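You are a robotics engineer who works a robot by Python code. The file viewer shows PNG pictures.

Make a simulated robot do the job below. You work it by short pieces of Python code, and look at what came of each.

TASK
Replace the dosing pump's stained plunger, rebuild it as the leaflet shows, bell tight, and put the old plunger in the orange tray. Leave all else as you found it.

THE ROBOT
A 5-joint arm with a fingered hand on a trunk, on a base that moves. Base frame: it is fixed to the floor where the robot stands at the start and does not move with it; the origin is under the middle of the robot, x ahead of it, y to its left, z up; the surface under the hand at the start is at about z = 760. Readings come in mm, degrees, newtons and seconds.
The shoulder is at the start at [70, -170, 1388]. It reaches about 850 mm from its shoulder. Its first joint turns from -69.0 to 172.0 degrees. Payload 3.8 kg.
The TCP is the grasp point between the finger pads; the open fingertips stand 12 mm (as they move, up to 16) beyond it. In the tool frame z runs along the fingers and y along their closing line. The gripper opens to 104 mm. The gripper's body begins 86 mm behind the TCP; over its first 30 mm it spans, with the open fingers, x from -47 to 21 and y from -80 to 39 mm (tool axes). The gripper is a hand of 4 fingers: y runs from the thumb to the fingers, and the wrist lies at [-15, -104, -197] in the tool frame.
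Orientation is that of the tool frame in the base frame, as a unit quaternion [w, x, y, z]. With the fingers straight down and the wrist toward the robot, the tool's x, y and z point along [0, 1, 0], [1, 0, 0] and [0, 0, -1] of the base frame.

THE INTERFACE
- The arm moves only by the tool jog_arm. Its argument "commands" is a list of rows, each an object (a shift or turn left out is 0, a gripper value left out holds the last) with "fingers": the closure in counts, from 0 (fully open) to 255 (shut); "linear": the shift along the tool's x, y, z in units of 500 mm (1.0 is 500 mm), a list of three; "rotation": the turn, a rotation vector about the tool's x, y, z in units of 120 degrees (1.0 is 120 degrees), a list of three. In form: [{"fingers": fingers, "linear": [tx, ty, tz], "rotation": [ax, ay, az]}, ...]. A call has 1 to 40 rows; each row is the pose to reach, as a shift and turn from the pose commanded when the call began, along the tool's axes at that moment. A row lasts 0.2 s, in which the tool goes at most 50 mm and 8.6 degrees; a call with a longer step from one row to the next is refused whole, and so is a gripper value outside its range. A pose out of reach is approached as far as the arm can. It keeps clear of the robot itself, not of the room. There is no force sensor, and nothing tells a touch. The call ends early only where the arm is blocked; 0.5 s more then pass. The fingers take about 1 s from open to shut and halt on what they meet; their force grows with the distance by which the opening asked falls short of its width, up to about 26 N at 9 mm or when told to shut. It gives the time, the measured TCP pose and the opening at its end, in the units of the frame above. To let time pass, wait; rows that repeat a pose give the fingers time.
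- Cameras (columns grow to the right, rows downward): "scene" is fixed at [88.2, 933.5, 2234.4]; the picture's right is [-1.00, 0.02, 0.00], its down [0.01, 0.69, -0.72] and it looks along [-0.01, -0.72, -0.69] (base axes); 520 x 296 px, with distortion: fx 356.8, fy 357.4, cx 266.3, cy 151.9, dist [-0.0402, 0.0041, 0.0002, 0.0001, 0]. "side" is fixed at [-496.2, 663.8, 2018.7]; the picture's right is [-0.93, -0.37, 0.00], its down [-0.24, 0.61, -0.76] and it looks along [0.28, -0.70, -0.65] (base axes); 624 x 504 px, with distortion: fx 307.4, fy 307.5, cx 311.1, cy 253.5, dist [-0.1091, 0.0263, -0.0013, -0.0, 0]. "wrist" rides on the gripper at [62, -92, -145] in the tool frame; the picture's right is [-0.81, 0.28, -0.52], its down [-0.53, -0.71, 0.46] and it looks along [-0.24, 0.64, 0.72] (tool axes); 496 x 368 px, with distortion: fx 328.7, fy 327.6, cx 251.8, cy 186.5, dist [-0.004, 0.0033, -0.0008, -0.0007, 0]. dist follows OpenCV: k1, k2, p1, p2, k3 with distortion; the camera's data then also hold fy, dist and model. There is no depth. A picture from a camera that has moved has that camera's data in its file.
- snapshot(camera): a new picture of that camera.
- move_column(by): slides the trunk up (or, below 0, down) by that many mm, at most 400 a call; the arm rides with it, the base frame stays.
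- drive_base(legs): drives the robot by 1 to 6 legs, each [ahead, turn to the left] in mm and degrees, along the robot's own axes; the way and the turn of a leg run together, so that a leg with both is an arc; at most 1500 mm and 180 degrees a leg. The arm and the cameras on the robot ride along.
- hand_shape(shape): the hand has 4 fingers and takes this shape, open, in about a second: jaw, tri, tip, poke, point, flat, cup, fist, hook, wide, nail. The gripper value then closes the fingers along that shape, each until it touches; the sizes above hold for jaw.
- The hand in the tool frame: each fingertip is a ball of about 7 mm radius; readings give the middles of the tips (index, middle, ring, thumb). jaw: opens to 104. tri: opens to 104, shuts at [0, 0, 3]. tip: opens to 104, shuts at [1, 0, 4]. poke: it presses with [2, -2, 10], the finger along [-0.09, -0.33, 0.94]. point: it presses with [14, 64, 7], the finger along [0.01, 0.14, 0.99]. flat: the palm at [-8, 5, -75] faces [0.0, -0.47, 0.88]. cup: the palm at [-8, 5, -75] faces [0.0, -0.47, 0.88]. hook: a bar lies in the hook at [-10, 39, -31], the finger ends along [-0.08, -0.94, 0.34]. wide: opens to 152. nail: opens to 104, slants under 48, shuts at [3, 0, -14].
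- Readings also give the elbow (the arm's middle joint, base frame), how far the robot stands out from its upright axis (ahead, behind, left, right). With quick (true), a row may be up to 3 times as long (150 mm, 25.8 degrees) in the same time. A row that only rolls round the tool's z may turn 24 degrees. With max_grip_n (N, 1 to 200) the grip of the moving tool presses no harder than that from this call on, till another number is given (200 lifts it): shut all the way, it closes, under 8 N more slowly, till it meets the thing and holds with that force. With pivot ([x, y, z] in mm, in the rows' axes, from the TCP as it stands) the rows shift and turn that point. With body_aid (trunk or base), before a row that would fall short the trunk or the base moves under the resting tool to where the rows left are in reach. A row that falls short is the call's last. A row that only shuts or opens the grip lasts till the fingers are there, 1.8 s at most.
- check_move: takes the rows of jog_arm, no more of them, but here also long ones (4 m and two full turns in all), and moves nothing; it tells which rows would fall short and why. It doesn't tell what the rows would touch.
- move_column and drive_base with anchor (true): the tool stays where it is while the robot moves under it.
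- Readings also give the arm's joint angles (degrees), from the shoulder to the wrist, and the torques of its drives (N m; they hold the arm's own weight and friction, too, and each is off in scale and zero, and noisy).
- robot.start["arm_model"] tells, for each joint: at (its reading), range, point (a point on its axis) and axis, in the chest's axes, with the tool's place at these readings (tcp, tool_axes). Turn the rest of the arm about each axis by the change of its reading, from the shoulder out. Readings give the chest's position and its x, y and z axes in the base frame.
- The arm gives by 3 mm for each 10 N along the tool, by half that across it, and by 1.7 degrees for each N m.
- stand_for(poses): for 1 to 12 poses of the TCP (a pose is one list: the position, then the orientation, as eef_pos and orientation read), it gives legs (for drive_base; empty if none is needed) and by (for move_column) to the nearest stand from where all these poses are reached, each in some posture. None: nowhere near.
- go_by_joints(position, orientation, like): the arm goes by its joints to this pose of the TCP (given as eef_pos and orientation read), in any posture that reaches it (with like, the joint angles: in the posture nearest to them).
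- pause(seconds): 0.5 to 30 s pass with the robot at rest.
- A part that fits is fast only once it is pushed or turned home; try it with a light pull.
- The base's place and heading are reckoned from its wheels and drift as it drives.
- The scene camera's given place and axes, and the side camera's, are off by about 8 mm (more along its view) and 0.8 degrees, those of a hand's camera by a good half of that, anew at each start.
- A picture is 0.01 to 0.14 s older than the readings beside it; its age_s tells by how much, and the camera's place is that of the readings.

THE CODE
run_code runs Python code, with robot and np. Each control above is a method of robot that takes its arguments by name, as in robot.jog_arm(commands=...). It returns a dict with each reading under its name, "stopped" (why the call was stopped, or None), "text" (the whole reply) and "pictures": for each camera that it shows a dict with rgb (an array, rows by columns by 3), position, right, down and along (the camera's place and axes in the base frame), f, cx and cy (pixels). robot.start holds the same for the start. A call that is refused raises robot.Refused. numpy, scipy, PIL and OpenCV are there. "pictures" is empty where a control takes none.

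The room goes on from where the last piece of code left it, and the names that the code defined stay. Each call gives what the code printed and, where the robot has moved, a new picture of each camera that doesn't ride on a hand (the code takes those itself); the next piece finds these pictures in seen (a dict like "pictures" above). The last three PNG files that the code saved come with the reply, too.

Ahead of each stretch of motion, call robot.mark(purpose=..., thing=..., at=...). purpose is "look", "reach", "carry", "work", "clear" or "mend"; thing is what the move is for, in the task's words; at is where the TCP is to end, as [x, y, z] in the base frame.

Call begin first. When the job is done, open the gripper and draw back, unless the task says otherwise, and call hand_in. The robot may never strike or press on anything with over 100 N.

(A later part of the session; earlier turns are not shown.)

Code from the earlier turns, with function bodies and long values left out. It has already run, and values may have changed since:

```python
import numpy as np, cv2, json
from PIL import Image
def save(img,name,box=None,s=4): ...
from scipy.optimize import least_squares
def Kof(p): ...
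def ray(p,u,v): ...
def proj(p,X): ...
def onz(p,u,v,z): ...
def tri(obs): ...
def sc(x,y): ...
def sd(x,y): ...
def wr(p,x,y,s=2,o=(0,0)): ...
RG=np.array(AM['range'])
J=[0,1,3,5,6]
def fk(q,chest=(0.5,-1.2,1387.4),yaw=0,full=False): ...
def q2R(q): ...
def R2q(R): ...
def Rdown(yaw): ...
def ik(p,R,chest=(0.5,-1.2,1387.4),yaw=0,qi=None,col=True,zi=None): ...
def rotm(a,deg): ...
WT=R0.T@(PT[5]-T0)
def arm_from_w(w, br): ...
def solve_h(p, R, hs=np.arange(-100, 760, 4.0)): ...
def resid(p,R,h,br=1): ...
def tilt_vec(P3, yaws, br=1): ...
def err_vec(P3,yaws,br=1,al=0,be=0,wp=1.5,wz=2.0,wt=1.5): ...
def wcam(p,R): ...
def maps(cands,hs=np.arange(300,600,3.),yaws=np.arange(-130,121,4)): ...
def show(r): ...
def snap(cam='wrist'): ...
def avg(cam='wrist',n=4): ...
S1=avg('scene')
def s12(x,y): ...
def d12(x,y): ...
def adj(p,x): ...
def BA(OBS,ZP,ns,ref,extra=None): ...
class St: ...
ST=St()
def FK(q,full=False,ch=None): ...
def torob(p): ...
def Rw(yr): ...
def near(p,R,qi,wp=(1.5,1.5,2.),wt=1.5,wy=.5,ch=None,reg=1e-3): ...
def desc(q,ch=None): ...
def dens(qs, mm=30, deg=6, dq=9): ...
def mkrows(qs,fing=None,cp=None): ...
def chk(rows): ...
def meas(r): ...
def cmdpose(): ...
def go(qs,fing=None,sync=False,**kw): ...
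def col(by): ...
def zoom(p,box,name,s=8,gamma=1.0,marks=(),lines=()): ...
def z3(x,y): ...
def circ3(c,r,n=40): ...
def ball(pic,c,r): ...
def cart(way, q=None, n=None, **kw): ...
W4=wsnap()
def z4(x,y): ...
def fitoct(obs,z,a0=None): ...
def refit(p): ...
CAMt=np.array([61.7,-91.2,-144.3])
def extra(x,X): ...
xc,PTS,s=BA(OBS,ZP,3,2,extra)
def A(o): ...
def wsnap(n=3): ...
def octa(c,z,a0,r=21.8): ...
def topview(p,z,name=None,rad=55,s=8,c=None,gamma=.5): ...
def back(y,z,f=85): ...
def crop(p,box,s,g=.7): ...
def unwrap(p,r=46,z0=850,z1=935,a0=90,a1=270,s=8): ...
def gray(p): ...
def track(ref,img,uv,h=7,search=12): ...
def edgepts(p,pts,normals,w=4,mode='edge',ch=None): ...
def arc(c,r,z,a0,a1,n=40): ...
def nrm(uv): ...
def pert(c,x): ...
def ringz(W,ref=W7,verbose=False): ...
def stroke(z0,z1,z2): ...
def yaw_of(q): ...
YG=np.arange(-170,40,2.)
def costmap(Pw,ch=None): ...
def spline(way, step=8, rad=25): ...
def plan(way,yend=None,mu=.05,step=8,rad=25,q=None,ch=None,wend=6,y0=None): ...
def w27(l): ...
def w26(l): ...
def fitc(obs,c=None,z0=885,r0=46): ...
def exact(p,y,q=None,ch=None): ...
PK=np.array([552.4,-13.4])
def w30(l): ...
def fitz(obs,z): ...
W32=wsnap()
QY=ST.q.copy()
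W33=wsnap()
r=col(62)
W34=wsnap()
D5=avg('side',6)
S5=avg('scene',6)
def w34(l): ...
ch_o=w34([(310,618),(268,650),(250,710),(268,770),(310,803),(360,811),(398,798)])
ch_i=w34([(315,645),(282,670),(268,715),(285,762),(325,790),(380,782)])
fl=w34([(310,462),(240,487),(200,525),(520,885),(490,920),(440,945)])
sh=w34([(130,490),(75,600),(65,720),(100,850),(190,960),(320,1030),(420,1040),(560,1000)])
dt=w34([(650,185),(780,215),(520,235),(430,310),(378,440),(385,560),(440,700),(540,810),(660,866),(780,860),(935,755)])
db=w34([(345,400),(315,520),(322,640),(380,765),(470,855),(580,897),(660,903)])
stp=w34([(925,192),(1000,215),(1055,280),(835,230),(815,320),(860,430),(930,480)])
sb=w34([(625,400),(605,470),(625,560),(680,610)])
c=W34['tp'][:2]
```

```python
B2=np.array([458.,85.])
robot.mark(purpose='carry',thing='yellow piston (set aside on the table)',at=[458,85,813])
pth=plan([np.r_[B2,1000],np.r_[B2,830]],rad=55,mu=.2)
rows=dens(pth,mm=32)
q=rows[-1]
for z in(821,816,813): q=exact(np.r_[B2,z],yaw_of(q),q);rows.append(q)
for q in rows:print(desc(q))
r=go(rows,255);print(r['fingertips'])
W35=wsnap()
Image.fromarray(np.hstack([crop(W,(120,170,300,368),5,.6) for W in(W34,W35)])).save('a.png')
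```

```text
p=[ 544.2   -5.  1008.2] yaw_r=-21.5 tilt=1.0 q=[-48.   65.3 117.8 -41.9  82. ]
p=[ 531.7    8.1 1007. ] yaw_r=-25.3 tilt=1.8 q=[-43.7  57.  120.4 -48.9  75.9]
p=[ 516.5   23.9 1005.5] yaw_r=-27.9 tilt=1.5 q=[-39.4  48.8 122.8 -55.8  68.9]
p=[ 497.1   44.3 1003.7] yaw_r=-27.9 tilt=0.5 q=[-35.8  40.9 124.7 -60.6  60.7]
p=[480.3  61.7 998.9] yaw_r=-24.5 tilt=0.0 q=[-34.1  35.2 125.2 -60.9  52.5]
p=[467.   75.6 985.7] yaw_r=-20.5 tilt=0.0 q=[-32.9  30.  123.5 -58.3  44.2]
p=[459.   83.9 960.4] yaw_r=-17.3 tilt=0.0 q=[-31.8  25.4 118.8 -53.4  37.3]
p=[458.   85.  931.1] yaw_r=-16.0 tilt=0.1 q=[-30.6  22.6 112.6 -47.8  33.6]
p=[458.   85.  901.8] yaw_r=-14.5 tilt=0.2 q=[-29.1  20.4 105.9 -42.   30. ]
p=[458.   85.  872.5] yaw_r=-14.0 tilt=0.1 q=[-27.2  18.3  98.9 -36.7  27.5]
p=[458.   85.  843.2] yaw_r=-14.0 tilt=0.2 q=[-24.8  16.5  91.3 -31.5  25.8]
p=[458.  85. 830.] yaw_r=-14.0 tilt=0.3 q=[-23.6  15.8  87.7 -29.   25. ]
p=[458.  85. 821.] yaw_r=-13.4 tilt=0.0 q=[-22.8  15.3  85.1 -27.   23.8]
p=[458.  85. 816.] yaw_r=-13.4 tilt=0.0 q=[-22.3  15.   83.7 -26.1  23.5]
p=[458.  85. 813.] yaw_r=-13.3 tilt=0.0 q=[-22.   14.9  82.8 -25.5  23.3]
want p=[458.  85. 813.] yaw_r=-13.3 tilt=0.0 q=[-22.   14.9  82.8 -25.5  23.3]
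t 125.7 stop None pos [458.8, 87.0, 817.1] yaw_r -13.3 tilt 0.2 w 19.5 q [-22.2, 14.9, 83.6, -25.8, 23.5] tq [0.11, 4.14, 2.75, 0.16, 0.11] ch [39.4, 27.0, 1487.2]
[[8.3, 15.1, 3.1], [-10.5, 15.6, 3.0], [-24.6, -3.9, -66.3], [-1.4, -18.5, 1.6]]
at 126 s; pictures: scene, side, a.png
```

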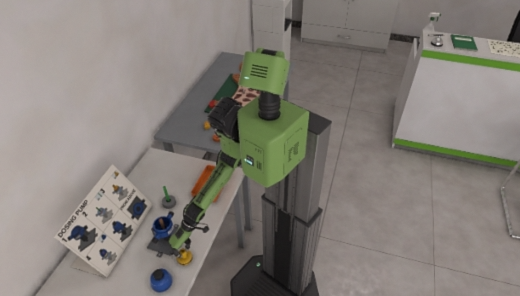

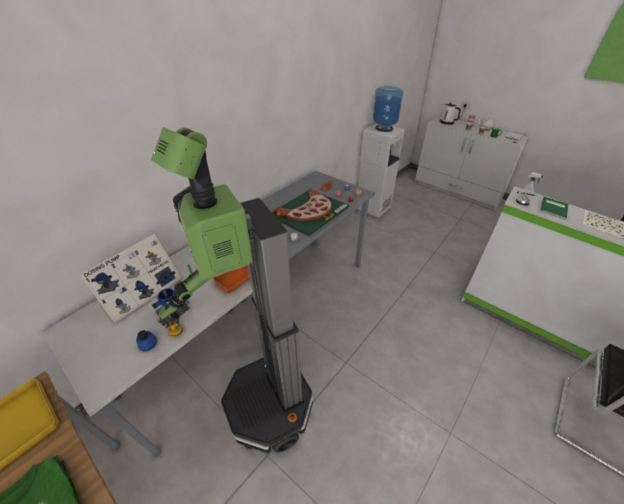

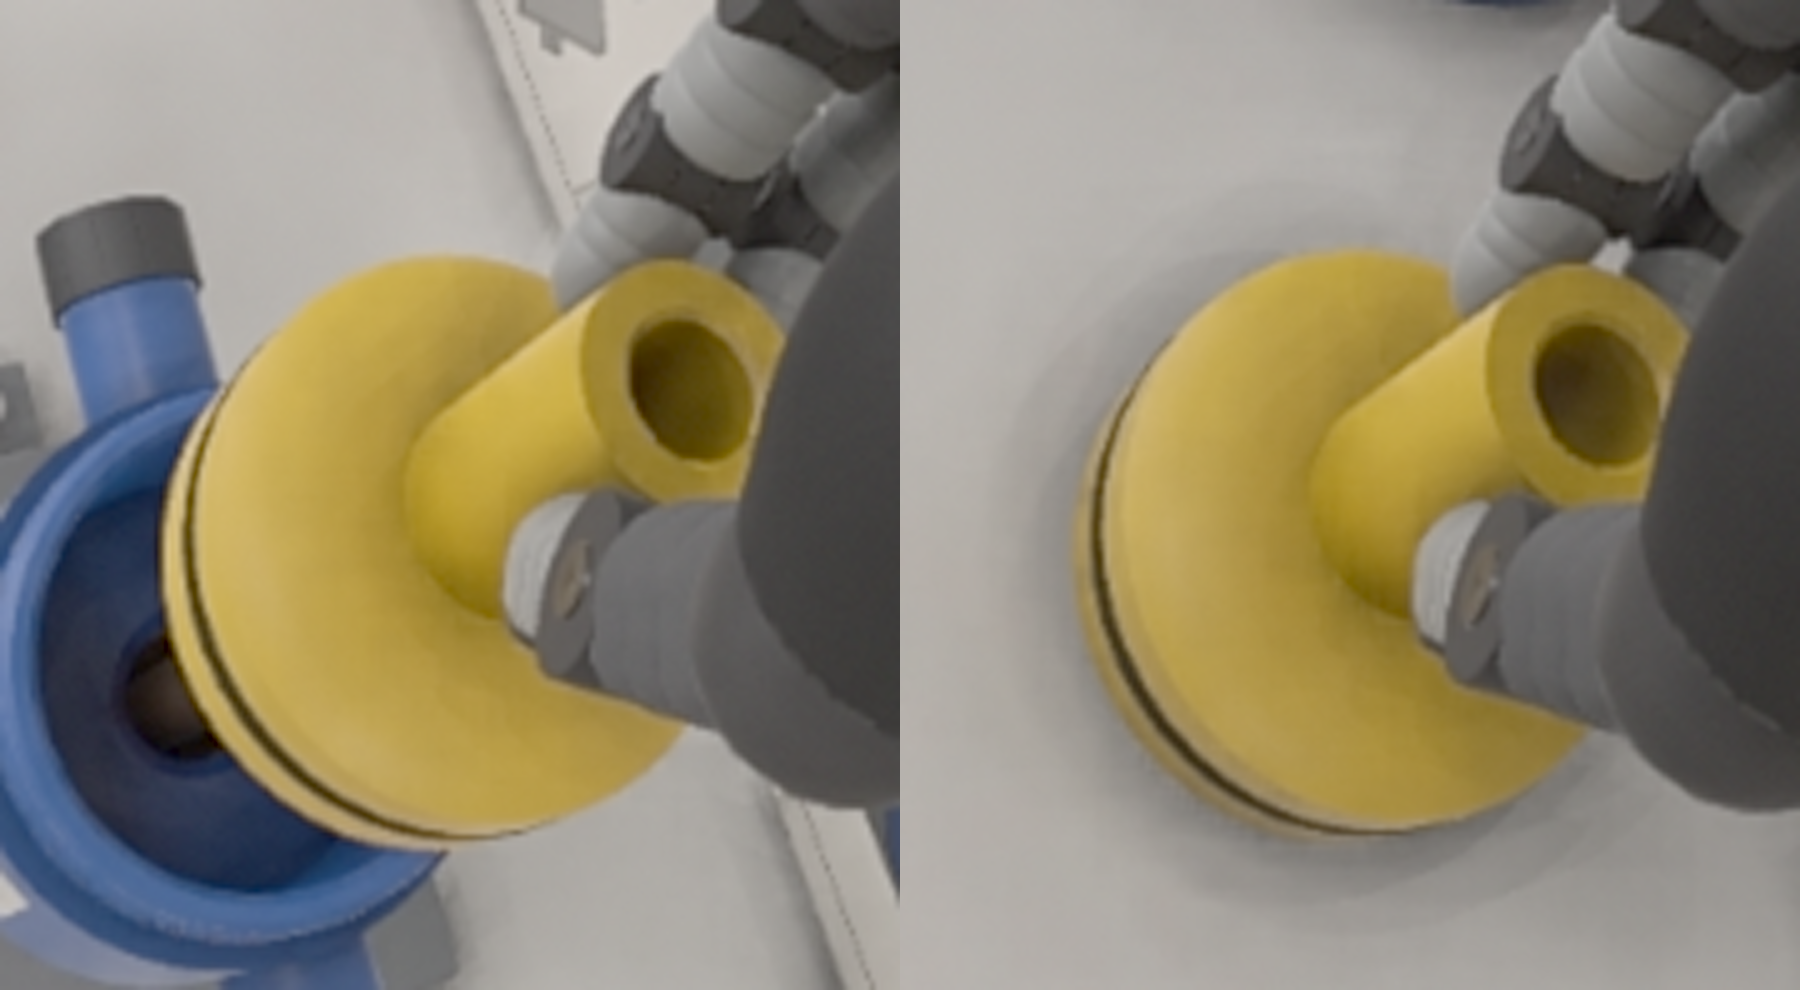

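```python
NP=PTS['Ntop'][:2].copy()
for nm,B in(('pump',PK),('N',NP)):
    print(nm,torob(B))
    for z in(1045,1035,1020,1000,980,960,940,900,880):
        print('   ',z,[(int(y),round(float(c)**.5,1)) for y,c in zip(YG,costmap([np.r_[B,z]])[0]) if c<.05])
Sa=adj(S1,xc)
TR=np.array([onz(Sa,*sc(*q)[1:],788) for q in [(1008,150),(1140,178),(1050,372),(908,335)]]);print(TR,TR.mean(0))
print('tray corner 3d',tri([A(s12(742,212)),A(d12(884,290))]), 'wrist',onz(*A(wr(W4,985,950,3)),788))
HP=np.array([[x,y,z] for x in(-18,16) for y in(-30,30) for z in(11,)]+[[x,y,-45] for x in(-38,20) for y in(-55,55)]+[[x,y,-75] for x in(-47,22) for y in(-65,55)]+[[x,y,-125] for x in(-47,24) for y in(-85,40)],float)
def lowest(p,R):
    z=(p+HP@R.T)[:,2].min();return min(z,(p+R@WT)[2]-55,(p+R@CAMt)[2]-30)
TC=TR.mean(0)[:2];LROD=116
res=[]
for az in(44,59,74,89,104,-76,-91,-106,-121,-136):
  for el in(22,28):
    d=np.array([np.cos(np.radians(el))*np.cos(np.radians(az)),np.cos(np.radians(el))*np.sin(np.radians(az)),-np.sin(np.radians(el))])
    tip=np.r_[TC+62*d[:2]/np.linalg.norm(d[:2]),777];p=tip-LROD*d
    for dz in(0,-60,-120):
      ch=ST.ch+[0,0,dz];found=[]
      for q7 in(-100,0,60,140):
        for q6 in(-60,40):
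          def f(x):
            q=np.zeros(7);q[J]=x;pp,RR=FK(q,ch=ch);return np.r_[pp-p,(RR[:,2]-d)*200]
          s=least_squares(f,[-45,35,70,q6,q7],bounds=(RG[J,0]+2,RG[J,1]-2),max_nfev=40)
          if s.cost<.01 and not any(np.abs(s.x-o).max()<2 for o in found):
            found.append(s.x);q=np.zeros(7);q[J]=s.x;pp,RR=FK(q,ch=ch);lw=lowest(pp,RR)
            if lw>780: res.append((az,el,dz,q));print(az,el,dz,s.x,'low',round(lw),'up in tool',RR[2].round(2).tolist())
```

```text
pump [ 299.1 -418.2    0. ]
    1045 []
    1035 [(-32, 0.1)]
    1020 [(-108, 0.0), (-106, 0.1), (-104, 0.1), (-102, 0.1), (-100, 0.2), (-98, 0.2), (-96, 0.1), (-94, 0.1), (-92, 0.1), (-90, 0.0), (-88, 0.0), (-86, 0.1), (-84, 0.1), (-82, 0.2), (-28, 0.1), (-26, 0.2)]
    1000 [(-68, 0.1), (-66, 0.0), (-64, 0.1), (-62, 0.2), (-12, 0.2), (-10, 0.1), (-8, 0.1), (-6, 0.0), (-4, 0.0), (-2, 0.0), (0, 0.0), (2, 0.0), (4, 0.1), (6, 0.2)]
    980 [(-52, 0.2), (-50, 0.0), (-48, 0.1)]
    960 [(-42, 0.1), (-40, 0.1)]
    940 [(-138, 0.1), (-38, 0.1), (-36, 0.1)]
    900 [(-144, 0.0), (-34, 0.2), (-32, 0.2)]
    880 [(-148, 0.2), (-32, 0.0)]
N [ 151.8 -583.     0. ]
    1045 []
    1035 []
    1020 []
    1000 [(36, 0.1)]
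    980 [(24, 0.2)]
    960 [(-74, 0.0), (14, 0.1)]
    940 [(-74, 0.2), (4, 0.0)]
    900 [(-76, 0.1), (-74, 0.2), (-16, 0.1)]
    880 [(-80, 0.2), (-78, 0.1), (-24, 0.1)]
[[ 404.9 -483.4  788. ]
 [ 278.4 -443.5  788. ]
 [ 343.4 -218.   788. ]
 [ 470.4 -261.8  788. ]] [ 374.3 -351.7  788. ]
tray corner 3d (array([ 467.6, -272.4,  797.3]), [2.5, 2.5]) wrist [ 474.4 -253.8  788. ]
44 22 -60 [ -50.4   28.5   25.8   54.1 -149. ] low 785 up in tool [0.05, -0.93, -0.37]
44 28 -60 [ -62.    32.8   47.5   38.8 -141.2] low 800 up in tool [-0.01, -0.88, -0.47]
59 22 -120 [ -62.7   35.8   38.4   56.2 -154.7] low 784 up in tool [0.05, -0.93, -0.37]
59 28 -60 [ -55.6   32.4   34.5   46.7 -167.9] low 797 up in tool [0.22, -0.85, -0.47]
-76 22 0 [-38.6  25.1  75.  -58.3 -43.1] low 785 up in tool [0.03, -0.93, -0.37]
-76 22 -60 [ -17.5   22.3   52.6 -103.6 -124.5] low 799 up in tool [0.93, -0.04, -0.37]
-76 22 -60 [-49.8  30.8  93.3 -64.3 -30.8] low 785 up in tool [-0.08, -0.92, -0.37]
-76 22 -120 [-60.4  38.7 108.2 -69.1 -16.8] low 784 up in tool [-0.17, -0.91, -0.37]
-76 28 0 [  -8.8   21.1   32.4  -87.5 -128.6] low 809 up in tool [0.88, -0.04, -0.47]
-76 28 0 [-46.2  28.4  81.6 -49.5 -29.5] low 798 up in tool [-0.14, -0.87, -0.47]
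-76 28 -60 [ -20.7   23.4   58.3 -107.7 -137.2] low 806 up in tool [0.87, 0.14, -0.47]
-76 28 -60 [-57.   35.3  97.8 -55.6 -17.8] low 797 up in tool [-0.2, -0.86, -0.47]
-91 22 0 [-36.6  26.9  73.4 -59.  -18.4] low 783 up in tool [-0.22, -0.9, -0.37]
-91 22 -60 [-47.2  32.5  91.5 -67.2  -6.8] low 783 up in tool [-0.31, -0.87, -0.37]
-91 22 -120 [-57.   40.  106.4 -74.    6.8] low 783 up in tool [-0.4, -0.83, -0.37]
-91 28 0 [-43.4  29.7  79.8 -53.2  -7.7] low 797 up in tool [-0.31, -0.83, -0.47]
-91 28 -60 [  -5.6   24.2   31.5 -106.7 -151.4] low 800 up in tool [0.79, 0.39, -0.47]
-91 28 -60 [-53.8  36.4  96.3 -60.8   4.3] low 796 up in tool [-0.38, -0.8, -0.47]
-106 22 0 [-32.7  28.2  69.1 -62.9   3. ] low 783 up in tool [-0.42, -0.83, -0.37]
-106 22 -60 [-42.7  33.3  87.6 -73.3  14.6] low 785 up in tool [-0.52, -0.77, -0.37]
-106 22 -120 [-51.4  39.7 102.4 -82.9  27.9] low 786 up in tool [-0.62, -0.69, -0.37]
-106 28 0 [-39.4  30.6  76.4 -59.2  13. ] low 796 up in tool [-0.48, -0.74, -0.47]
-106 28 -60 [-49.1  36.5  93.1 -69.1  25.3] low 797 up in tool [-0.56, -0.69, -0.47]
-106 28 -120 [-58.1  43.9 107.  -78.8  40.2] low 798 up in tool [-0.65, -0.6, -0.47]
-121 22 0 [-26.5  28.9  61.1 -68.4  22.7] low 786 up in tool [-0.61, -0.7, -0.37]
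-121 22 -60 [-36.   33.3  80.2 -82.   34.5] low 787 up in tool [-0.71, -0.6, -0.37]
-121 22 -120 [-42.9  38.2  94.4 -94.8  47.1] low 790 up in tool [-0.81, -0.45, -0.37]
-121 28 0 [-33.4  30.8  69.9 -67.4  32.9] low 798 up in tool [-0.64, -0.61, -0.47]
-121 28 -60 [-41.8  35.6  86.7 -80.7  45.5] low 800 up in tool [-0.73, -0.49, -0.47]
-121 28 -120 [-47.9  40.5  99.4 -94.6  59.6] low 803 up in tool [-0.82, -0.32, -0.47]
-136 22 0 [-16.4  29.2  45.5 -73.2  40. ] low 789 up in tool [-0.77, -0.52, -0.37]
-136 22 -60 [-25.8  32.7  66.  -91.2  52.9] low 792 up in tool [-0.86, -0.34, -0.37]
-136 22 -120 [ -30.9   36.3   78.6 -107.1   65.6] low 797 up in tool [-0.92, -0.11, -0.37]
-136 28 0 [-23.6  30.4  56.8 -76.4  52.1] low 802 up in tool [-0.79, -0.39, -0.47]
-136 28 -60 [-30.2  33.8  72.6 -93.9  65.6] low 807 up in tool [-0.86, -0.18, -0.47]
-136 28 -120 [ -32.6   36.8   81.2 -111.7   81. ] low 805 up in tool [-0.88, 0.11, -0.47]
at 126 s; pictures: none, as the robot has not moved
```

```python
robot.mark(purpose='clear',thing='yellow piston',at=[458,85,880])
q=exact(np.r_[B2,817],yaw_of(ST.q))
r=go([q],140);print(r['fingertips'])
W36=wsnap();QB2=ST.q.copy()
robot.mark(purpose='reach',thing='stained plunger',at=[552.4,-13.4,915])
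QP=exact(np.r_[PK,1035],-32,QY);print(desc(QP))
pth=plan([np.r_[B2,1005],np.r_[PK,1035]],rad=80,yend=yaw_of(QP),mu=.2);pth[-1]=QP
rows=dens(pth,mm=35)
for q in rows:print(desc(q))
r=go(rows,np.r_[[140]*3,np.linspace(140,160,len(rows)-3)]);print(r['fingertips'])
W37=wsnap()
Image.fromarray(np.hstack([crop(W,(120,170,300,368),5,.6) for W in(W35,W36)])).save('a.png')
zoom(W37,(90,220,260,368),'b.png',6,.5)
```

```text
want p=[458.  85. 817.] yaw_r=-13.4 tilt=0.0 q=[-22.4  15.1  84.  -26.2  23.6]
t 126.4 stop None pos [457.5, 86.0, 817.3] yaw_r -13.4 tilt 0.2 w 25.8 q [-22.3, 15.0, 84.1, -26.4, 23.5] tq [1.23, 2.95, 4.06, 0.59, 0.14] ch [40.9, 27.1, 1486.5]
[[8.1, 18.4, 3.7], [-10.5, 17.9, 4.0], [-24.6, -3.9, -66.3], [-0.2, -20.0, 2.9]]
p=[ 552.4  -13.4 1035. ] yaw_r=-32.4 tilt=0.0 q=[-53.   77.  122.8 -52.1 103.1]
p=[458.   85.  833.5] yaw_r=-13.9 tilt=0.2 q=[-23.9  16.   88.7 -29.7  25.2]
p=[458.   85.  866.1] yaw_r=-14.0 tilt=0.0 q=[-26.7  17.9  97.3 -35.6  27.1]
p=[458.   85.  899.5] yaw_r=-14.3 tilt=0.3 q=[-29.   20.2 105.4 -41.5  29.6]
p=[458.3  84.7 932.9] yaw_r=-16.0 tilt=0.1 q=[-30.7  22.8 112.9 -48.1  33.8]
p=[462.2  80.7 965.8] yaw_r=-18.3 tilt=0.1 q=[-32.1  26.7 119.7 -54.4  39.4]
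p=[471.9  70.5 992.1] yaw_r=-22.4 tilt=0.1 q=[-33.2  31.9 124.4 -59.9  47.7]
p=[ 484.6   57.3 1008. ] yaw_r=-26.7 tilt=0.0 q=[-34.4  37.4 126.7 -63.2  56.2]
p=[ 498.7   42.6 1017.2] yaw_r=-31.3 tilt=0.3 q=[-35.7  42.5 127.3 -65.1  64.8]
p=[ 515.    25.5 1023.1] yaw_r=-32.0 tilt=1.4 q=[-39.2  50.3 126.6 -62.1  73.4]
p=[ 528.4   11.5 1027.3] yaw_r=-32.0 tilt=1.8 q=[-43.1  58.1 125.5 -58.3  82. ]
p=[ 539.3    0.1 1030.8] yaw_r=-32.0 tilt=1.5 q=[-47.1  65.8 124.3 -55.1  90.6]
p=[ 548.6   -9.6 1033.8] yaw_r=-32.2 tilt=0.6 q=[-51.2  73.5 123.2 -52.8  99.2]
p=[ 552.4  -13.4 1035. ] yaw_r=-32.4 tilt=0.0 q=[-53.   77.  122.8 -52.1 103.1]
want p=[ 552.4  -13.4 1035. ] yaw_r=-32.4 tilt=0.0 q=[-53.   77.  122.8 -52.1 103.1]
t 129.8 stop None pos [553.1, -13.2, 1034.9] yaw_r -32.4 tilt 0.2 w 37.6 q [-53.6, 78.1, 122.9, -51.9, 104.3] tq [2.8, 6.88, 1.95, 0.0, 0.07] ch [40.8, 27.0, 1486.6]
[[8.4, 25.1, 4.9], [-8.8, 27.2, 3.6], [-25.3, -7.4, -56.3], [0.1, -26.7, 3.3]]
at 130 s; pictures: scene, side, a.png, b.png
```

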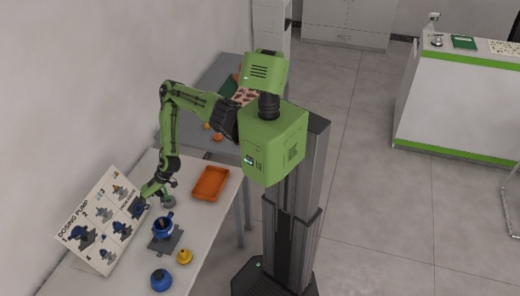

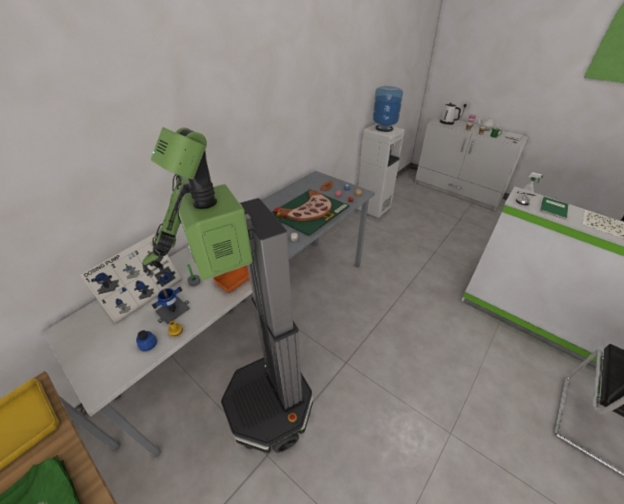

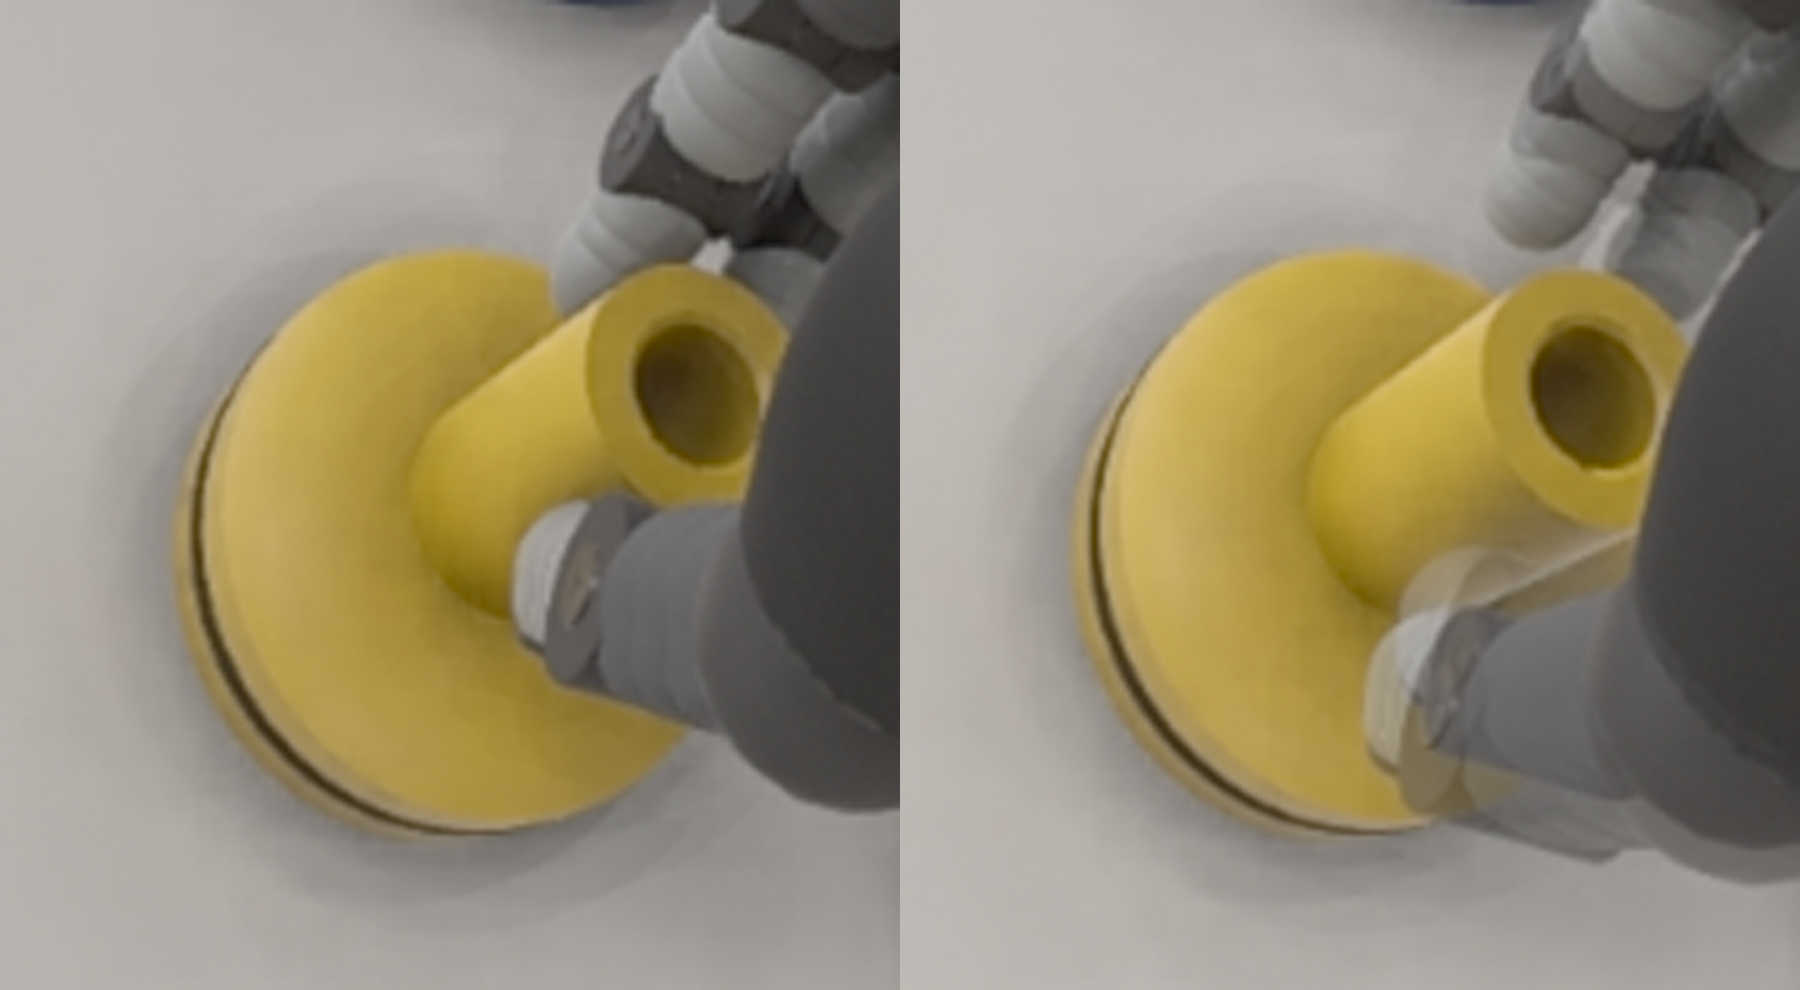

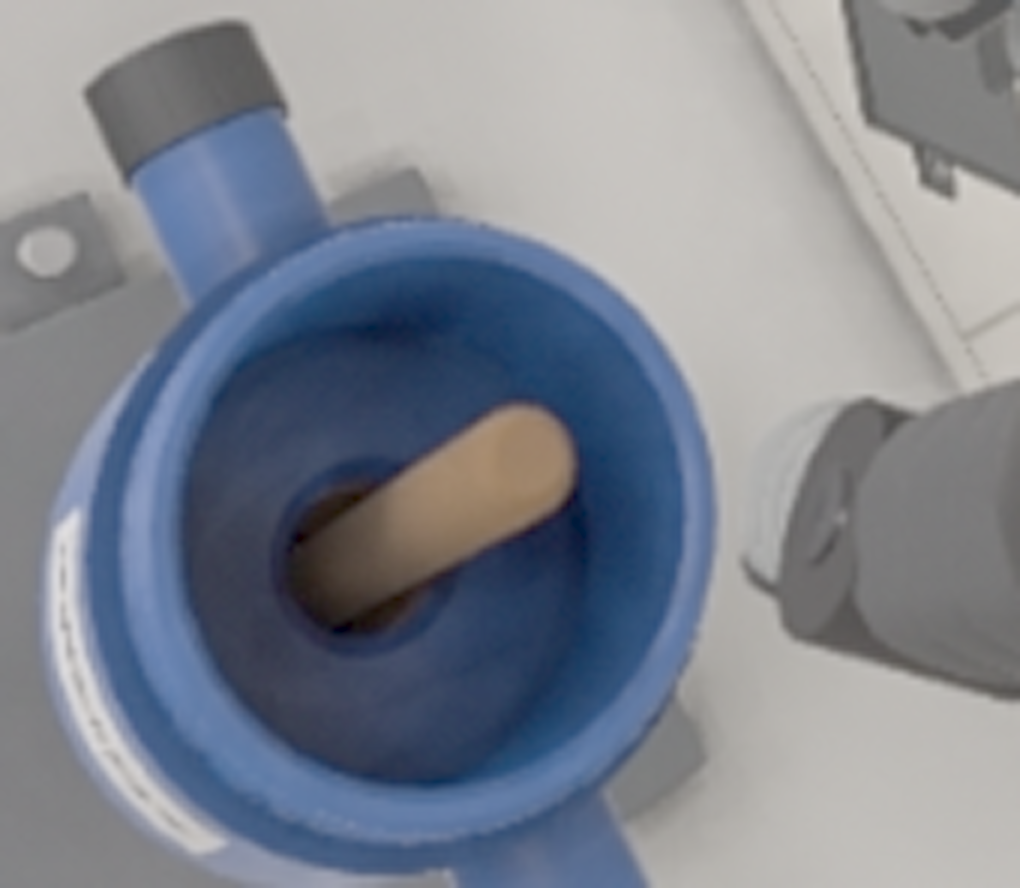

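```python
def w37(l):return [A(wr(W37,x,y,6,(90,220))) for x,y in l]
print('top centre',[onz(*w37([(530,458)])[0],z) for z in(921,925,929)])
print('chamfer',fitz(w37([(375,457),(310,480),(272,555),(295,630),(360,655),(430,625),(457,570)]),862),'inner',fitz(w37([(370,482),(315,500),(287,560),(310,615),(360,632),(410,610)]),858))
print('neck in',fitz(w37([(440,256),(560,290),(650,380),(682,520),(650,660),(560,750),(420,787),(290,740),(200,620),(182,480),(230,350),(330,275)]),900))
r=col(-120)
W38=wsnap()
zoom(W38,(120,170,300,368),'a.png',5,.55,marks=proj(adj(W38,xc),[np.r_[PK,925],np.r_[PK,862]]))
```

```text
top centre [array([555.8, -13.8, 921. ]), array([554.2, -13.3, 925. ]), array([552.6, -12.8, 929. ])]
chamfer [551.7 -12.6  14.2] inner [552.2 -12.4  11. ]
neck in [551.8 -12.3  35.2]
want p=[552.4 -13.4 915. ] yaw_r=-32.4 tilt=0.0 q=[-53.   77.  122.8 -52.1 103.1]
t 131.8 stop None pos [551.5, -12.2, 916.0] yaw_r -32.2 tilt 0.1 w 37.6 q [-53.3, 77.6, 122.9, -51.9, 103.7] tq [2.99, 7.18, 1.63, 0.02, 0.13] ch [39.9, 27.0, 1368.1]
at 132 s; pictures: scene, side, a.png
```

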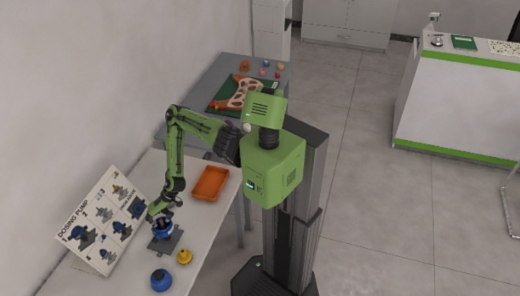

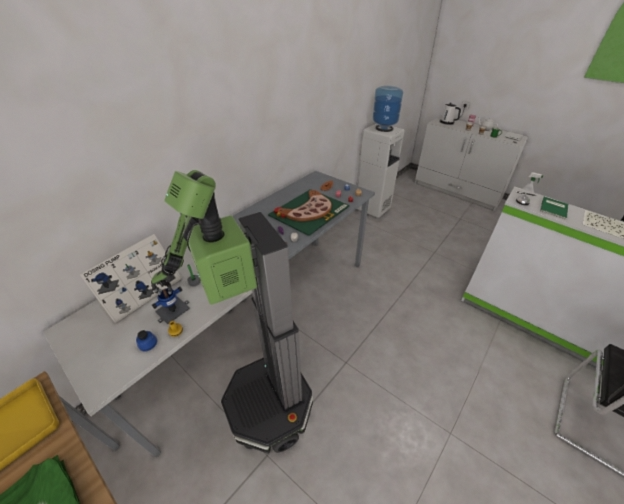

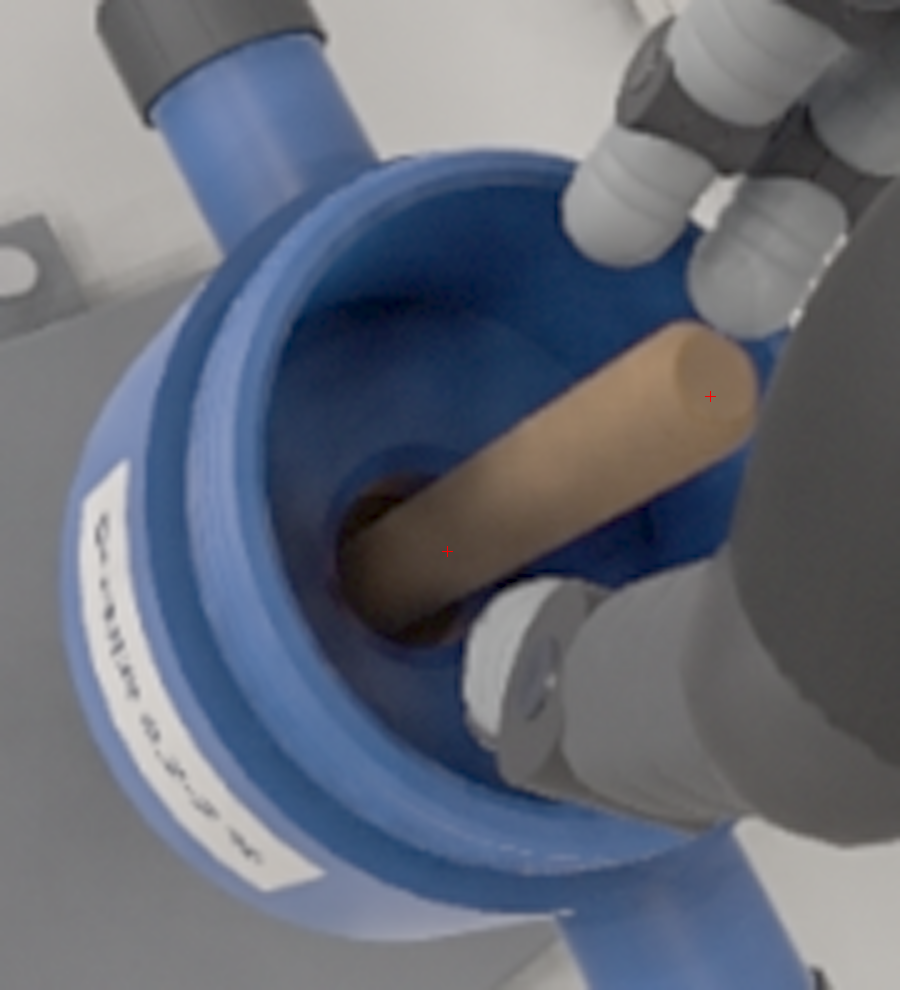

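```python
r=go([ST.q],255);print(r['fingertips'])
W39=wsnap()
robot.mark(purpose='carry',thing='stained plunger (draw out)',at=[552.4,-13.4,1035])
r=col(15);print(r['fingertips'])
W40=wsnap()
Image.fromarray(np.hstack([crop(W,(120,170,300,368),5,.55) for W in(W39,W40)])).save('a.png')
```

```text
want p=[552.4 -13.4 915. ] yaw_r=-32.4 tilt=0.0 q=[-53.   77.  122.8 -52.1 103.1]
t 133.3 stop None pos [552.0, -12.4, 915.5] yaw_r -32.2 tilt 0.2 w 2.3 q [-53.3, 77.5, 122.8, -51.9, 103.6] tq [2.89, 6.44, 1.92, -0.03, 0.05] ch [39.7, 26.6, 1367.5]
[[9.1, 5.0, 3.6], [-8.9, 9.7, 4.3], [-25.3, -7.4, -56.3], [-0.1, -12.2, 3.2]]
want p=[552.4 -13.4 930. ] yaw_r=-32.4 tilt=0.0 q=[-53.   77.  122.8 -52.1 103.1]
t 134.2 stop None pos [553.1, -14.2, 929.3] yaw_r -32.2 tilt 0.1 w 1.7 q [-53.3, 77.5, 122.9, -52.1, 103.5] tq [2.09, 7.62, 3.2, 0.06, 0.23] ch [39.0, 26.4, 1382.8]
[[9.3, -1.2, 3.3], [-8.2, 12.6, 3.4], [-24.8, -5.8, -64.2], [1.2, -9.1, 2.1]]
at 134 s; pictures: scene, side, a.png
```

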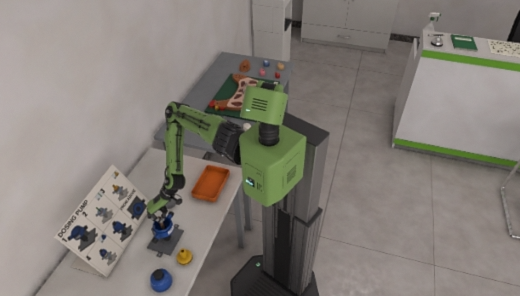

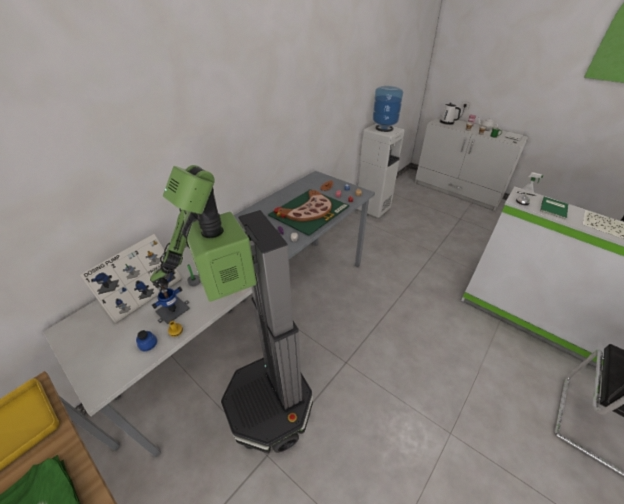

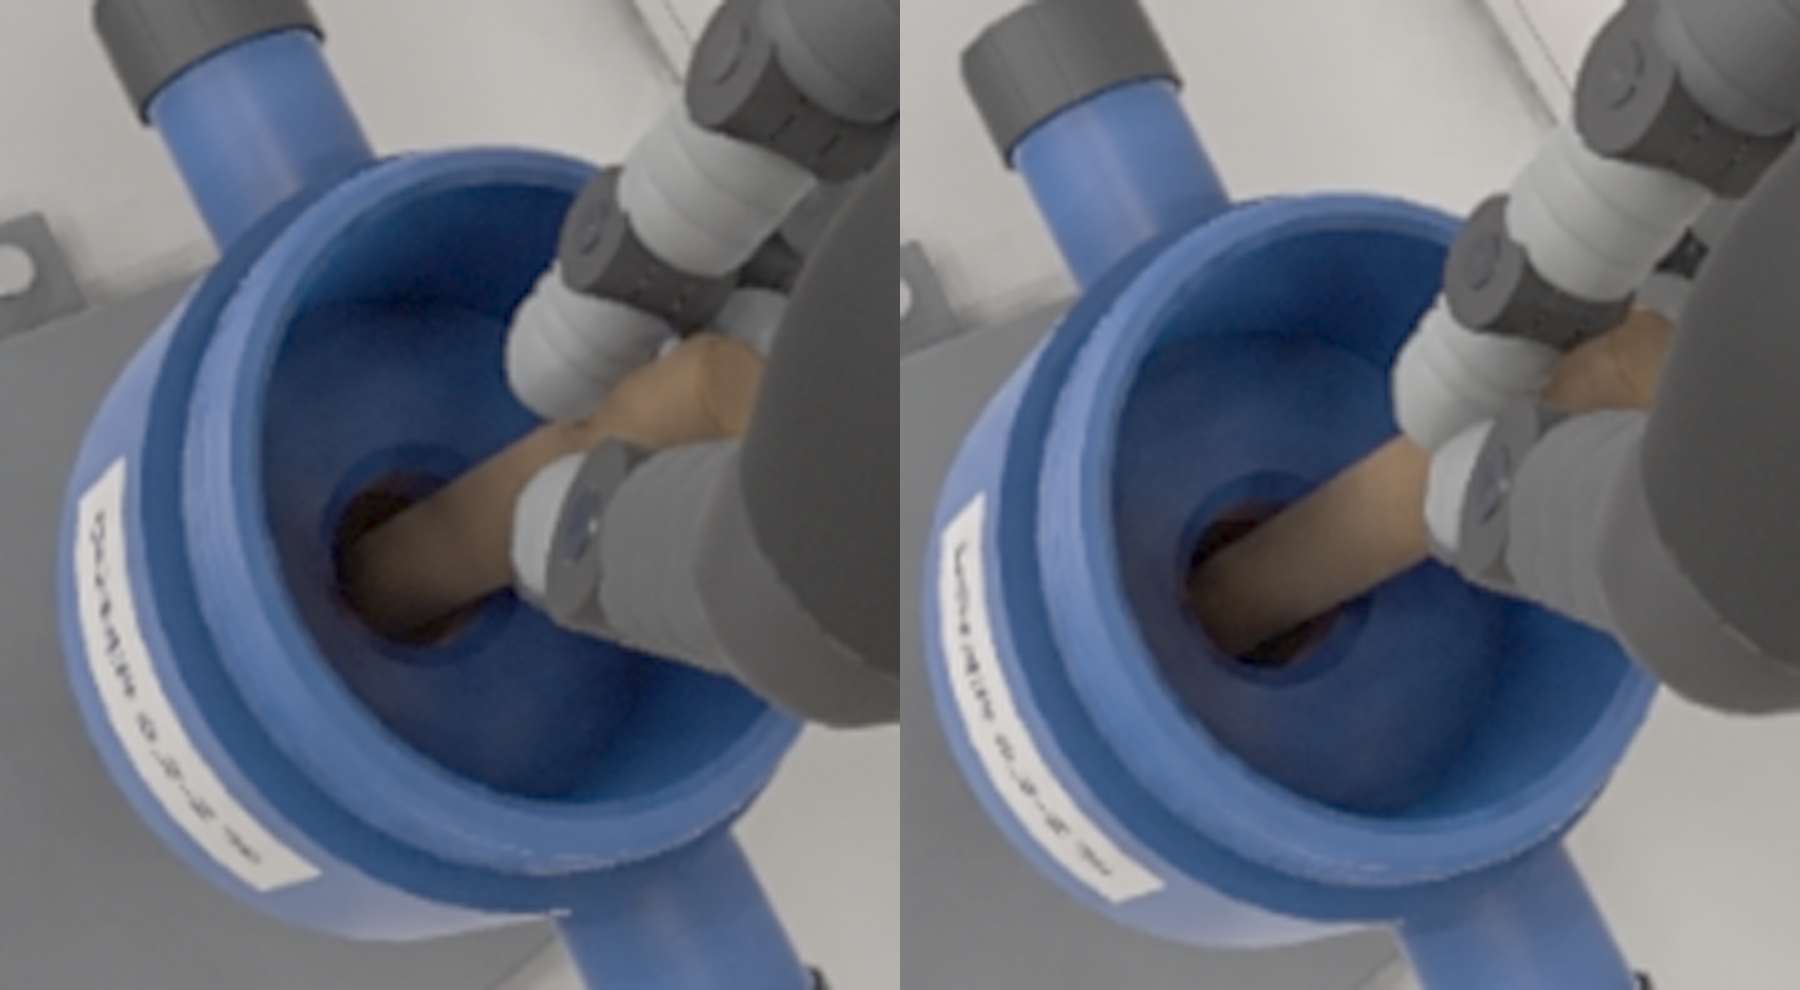

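```python
r=col(35);print(r['fingertips'])
W41=wsnap()
Image.fromarray(np.hstack([crop(W,(120,170,300,368),5,.55) for W in(W40,W41)])).save('a.png')
```

```text
want p=[552.4 -13.4 965. ] yaw_r=-32.4 tilt=0.0 q=[-53.   77.  122.8 -52.1 103.1]
t 135.3 stop None pos [552.2, -13.2, 965.0] yaw_r -32.2 tilt 0.2 w 1.5 q [-53.4, 77.6, 122.9, -52.0, 103.7] tq [2.13, 7.55, 2.83, -0.01, 0.17] ch [40.7, 25.9, 1417.2]
[[9.3, -1.2, 3.3], [-10.7, 11.5, 4.4], [-25.2, -3.5, -64.7], [2.5, -5.7, 2.0]]
at 135 s; pictures: scene, side, a.png
```

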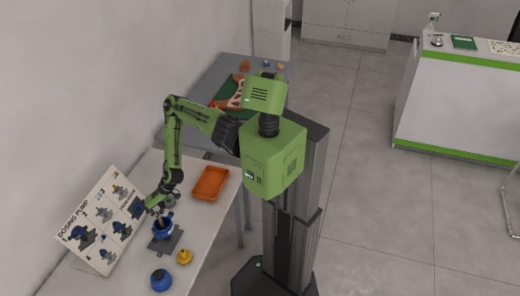

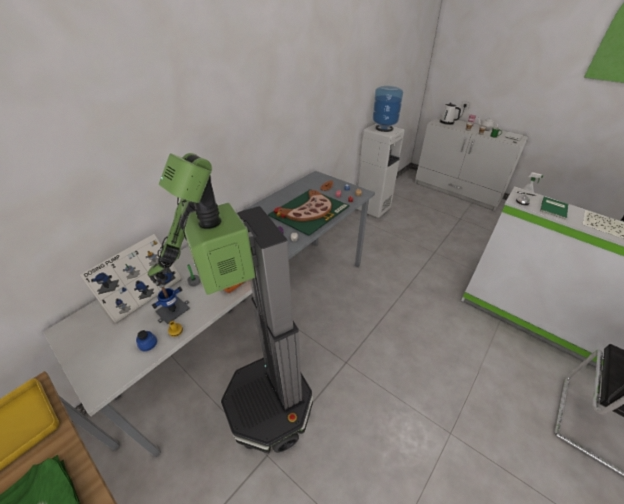

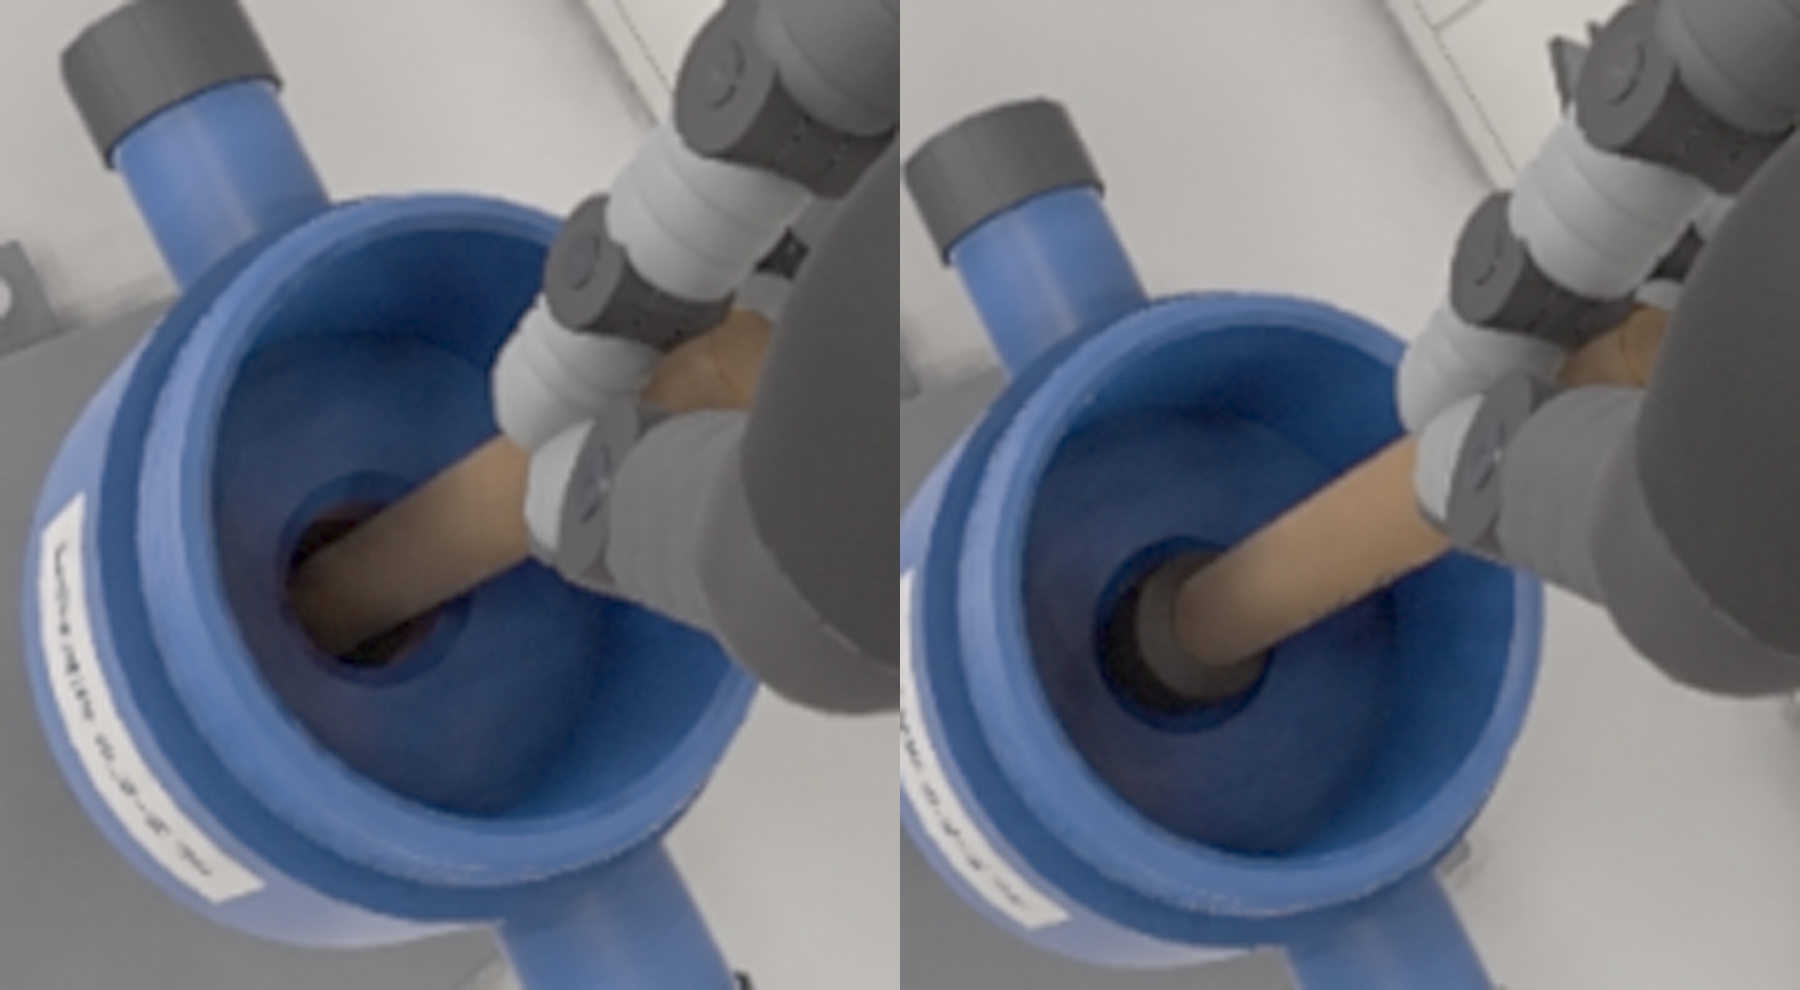

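```python
robot.mark(purpose='mend',thing='stained plunger (grip anew)',at=[552.4,-13.4,915])
r=col(-49);print(r['fingertips'])
r=go([ST.q],160);print(r['fingertips'])
W42=wsnap(2)
r=col(29)
r=robot.hand_shape(shape='tip');ST.r=r;print(r['fingertips'],r['grip_width'])
r=go([ST.q],170);print(r['fingertips'])
W43=wsnap()
Image.fromarray(np.hstack([crop(W,(120,170,300,368),5,.55) for W in(W42,W43)])).save('a.png')
```

```text
want p=[552.4 -13.4 916. ] yaw_r=-32.4 tilt=0.0 q=[-53.   77.  122.8 -52.1 103.1]
t 136.5 stop None pos [552.4, -14.0, 916.0] yaw_r -32.2 tilt 0.1 w 1.1 q [-53.0, 76.9, 122.8, -52.2, 102.8] tq [2.91, 6.97, 2.84, 0.41, 0.2] ch [41.7, 26.3, 1369.7]
[[8.5, 0.4, 2.6], [-9.5, 13.3, 4.9], [-25.2, -3.5, -64.7], [2.5, -5.7, 2.0]]
want p=[552.4 -13.4 916. ] yaw_r=-32.4 tilt=0.0 q=[-53.   77.  122.8 -52.1 103.1]
t 138.1 stop None pos [552.1, -13.5, 915.8] yaw_r -32.3 tilt 0.1 w 39.6 q [-53.1, 77.0, 122.7, -51.8, 103.1] tq [2.9, 6.76, 1.98, -0.07, 0.14] ch [41.4, 26.4, 1369.7]
[[7.6, 27.3, 3.8], [-8.7, 26.8, 4.1], [-25.2, -7.0, -55.7], [-0.2, -27.6, 3.3]]
want p=[552.4 -13.4 945. ] yaw_r=-32.4 tilt=0.0 q=[-53.   77.  122.8 -52.1 103.1]
t 139.2 stop None pos [553.9, -12.1, 944.9] yaw_r -32.4 tilt 0.2 w 39.6 q [-53.6, 78.1, 122.9, -51.9, 104.3] tq [2.04, 7.82, 2.52, -0.17, 0.21] ch [40.7, 28.1, 1395.9]
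[[1.3, 57.8, 1.9], [-9.4, -2.5, -45.4], [-25.1, -6.6, -54.9], [-0.1, -59.0, 1.5]] 90.8
want p=[552.4 -13.4 945. ] yaw_r=-32.4 tilt=0.0 q=[-53.   77.  122.8 -52.1 103.1]
t 142.1 stop None pos [552.3, -12.3, 945.9] yaw_r -32.3 tilt 0.2 w 35.4 q [-53.6, 78.2, 122.9, -51.9, 104.3] tq [2.67, 7.33, 1.97, -0.09, 0.14] ch [40.2, 26.7, 1396.7]
[[0.2, 24.2, 4.1], [-9.2, -4.1, -46.5], [-25.1, -6.6, -54.9], [0.1, -25.2, 3.1]]
at 142 s; pictures: scene, side, a.png
```

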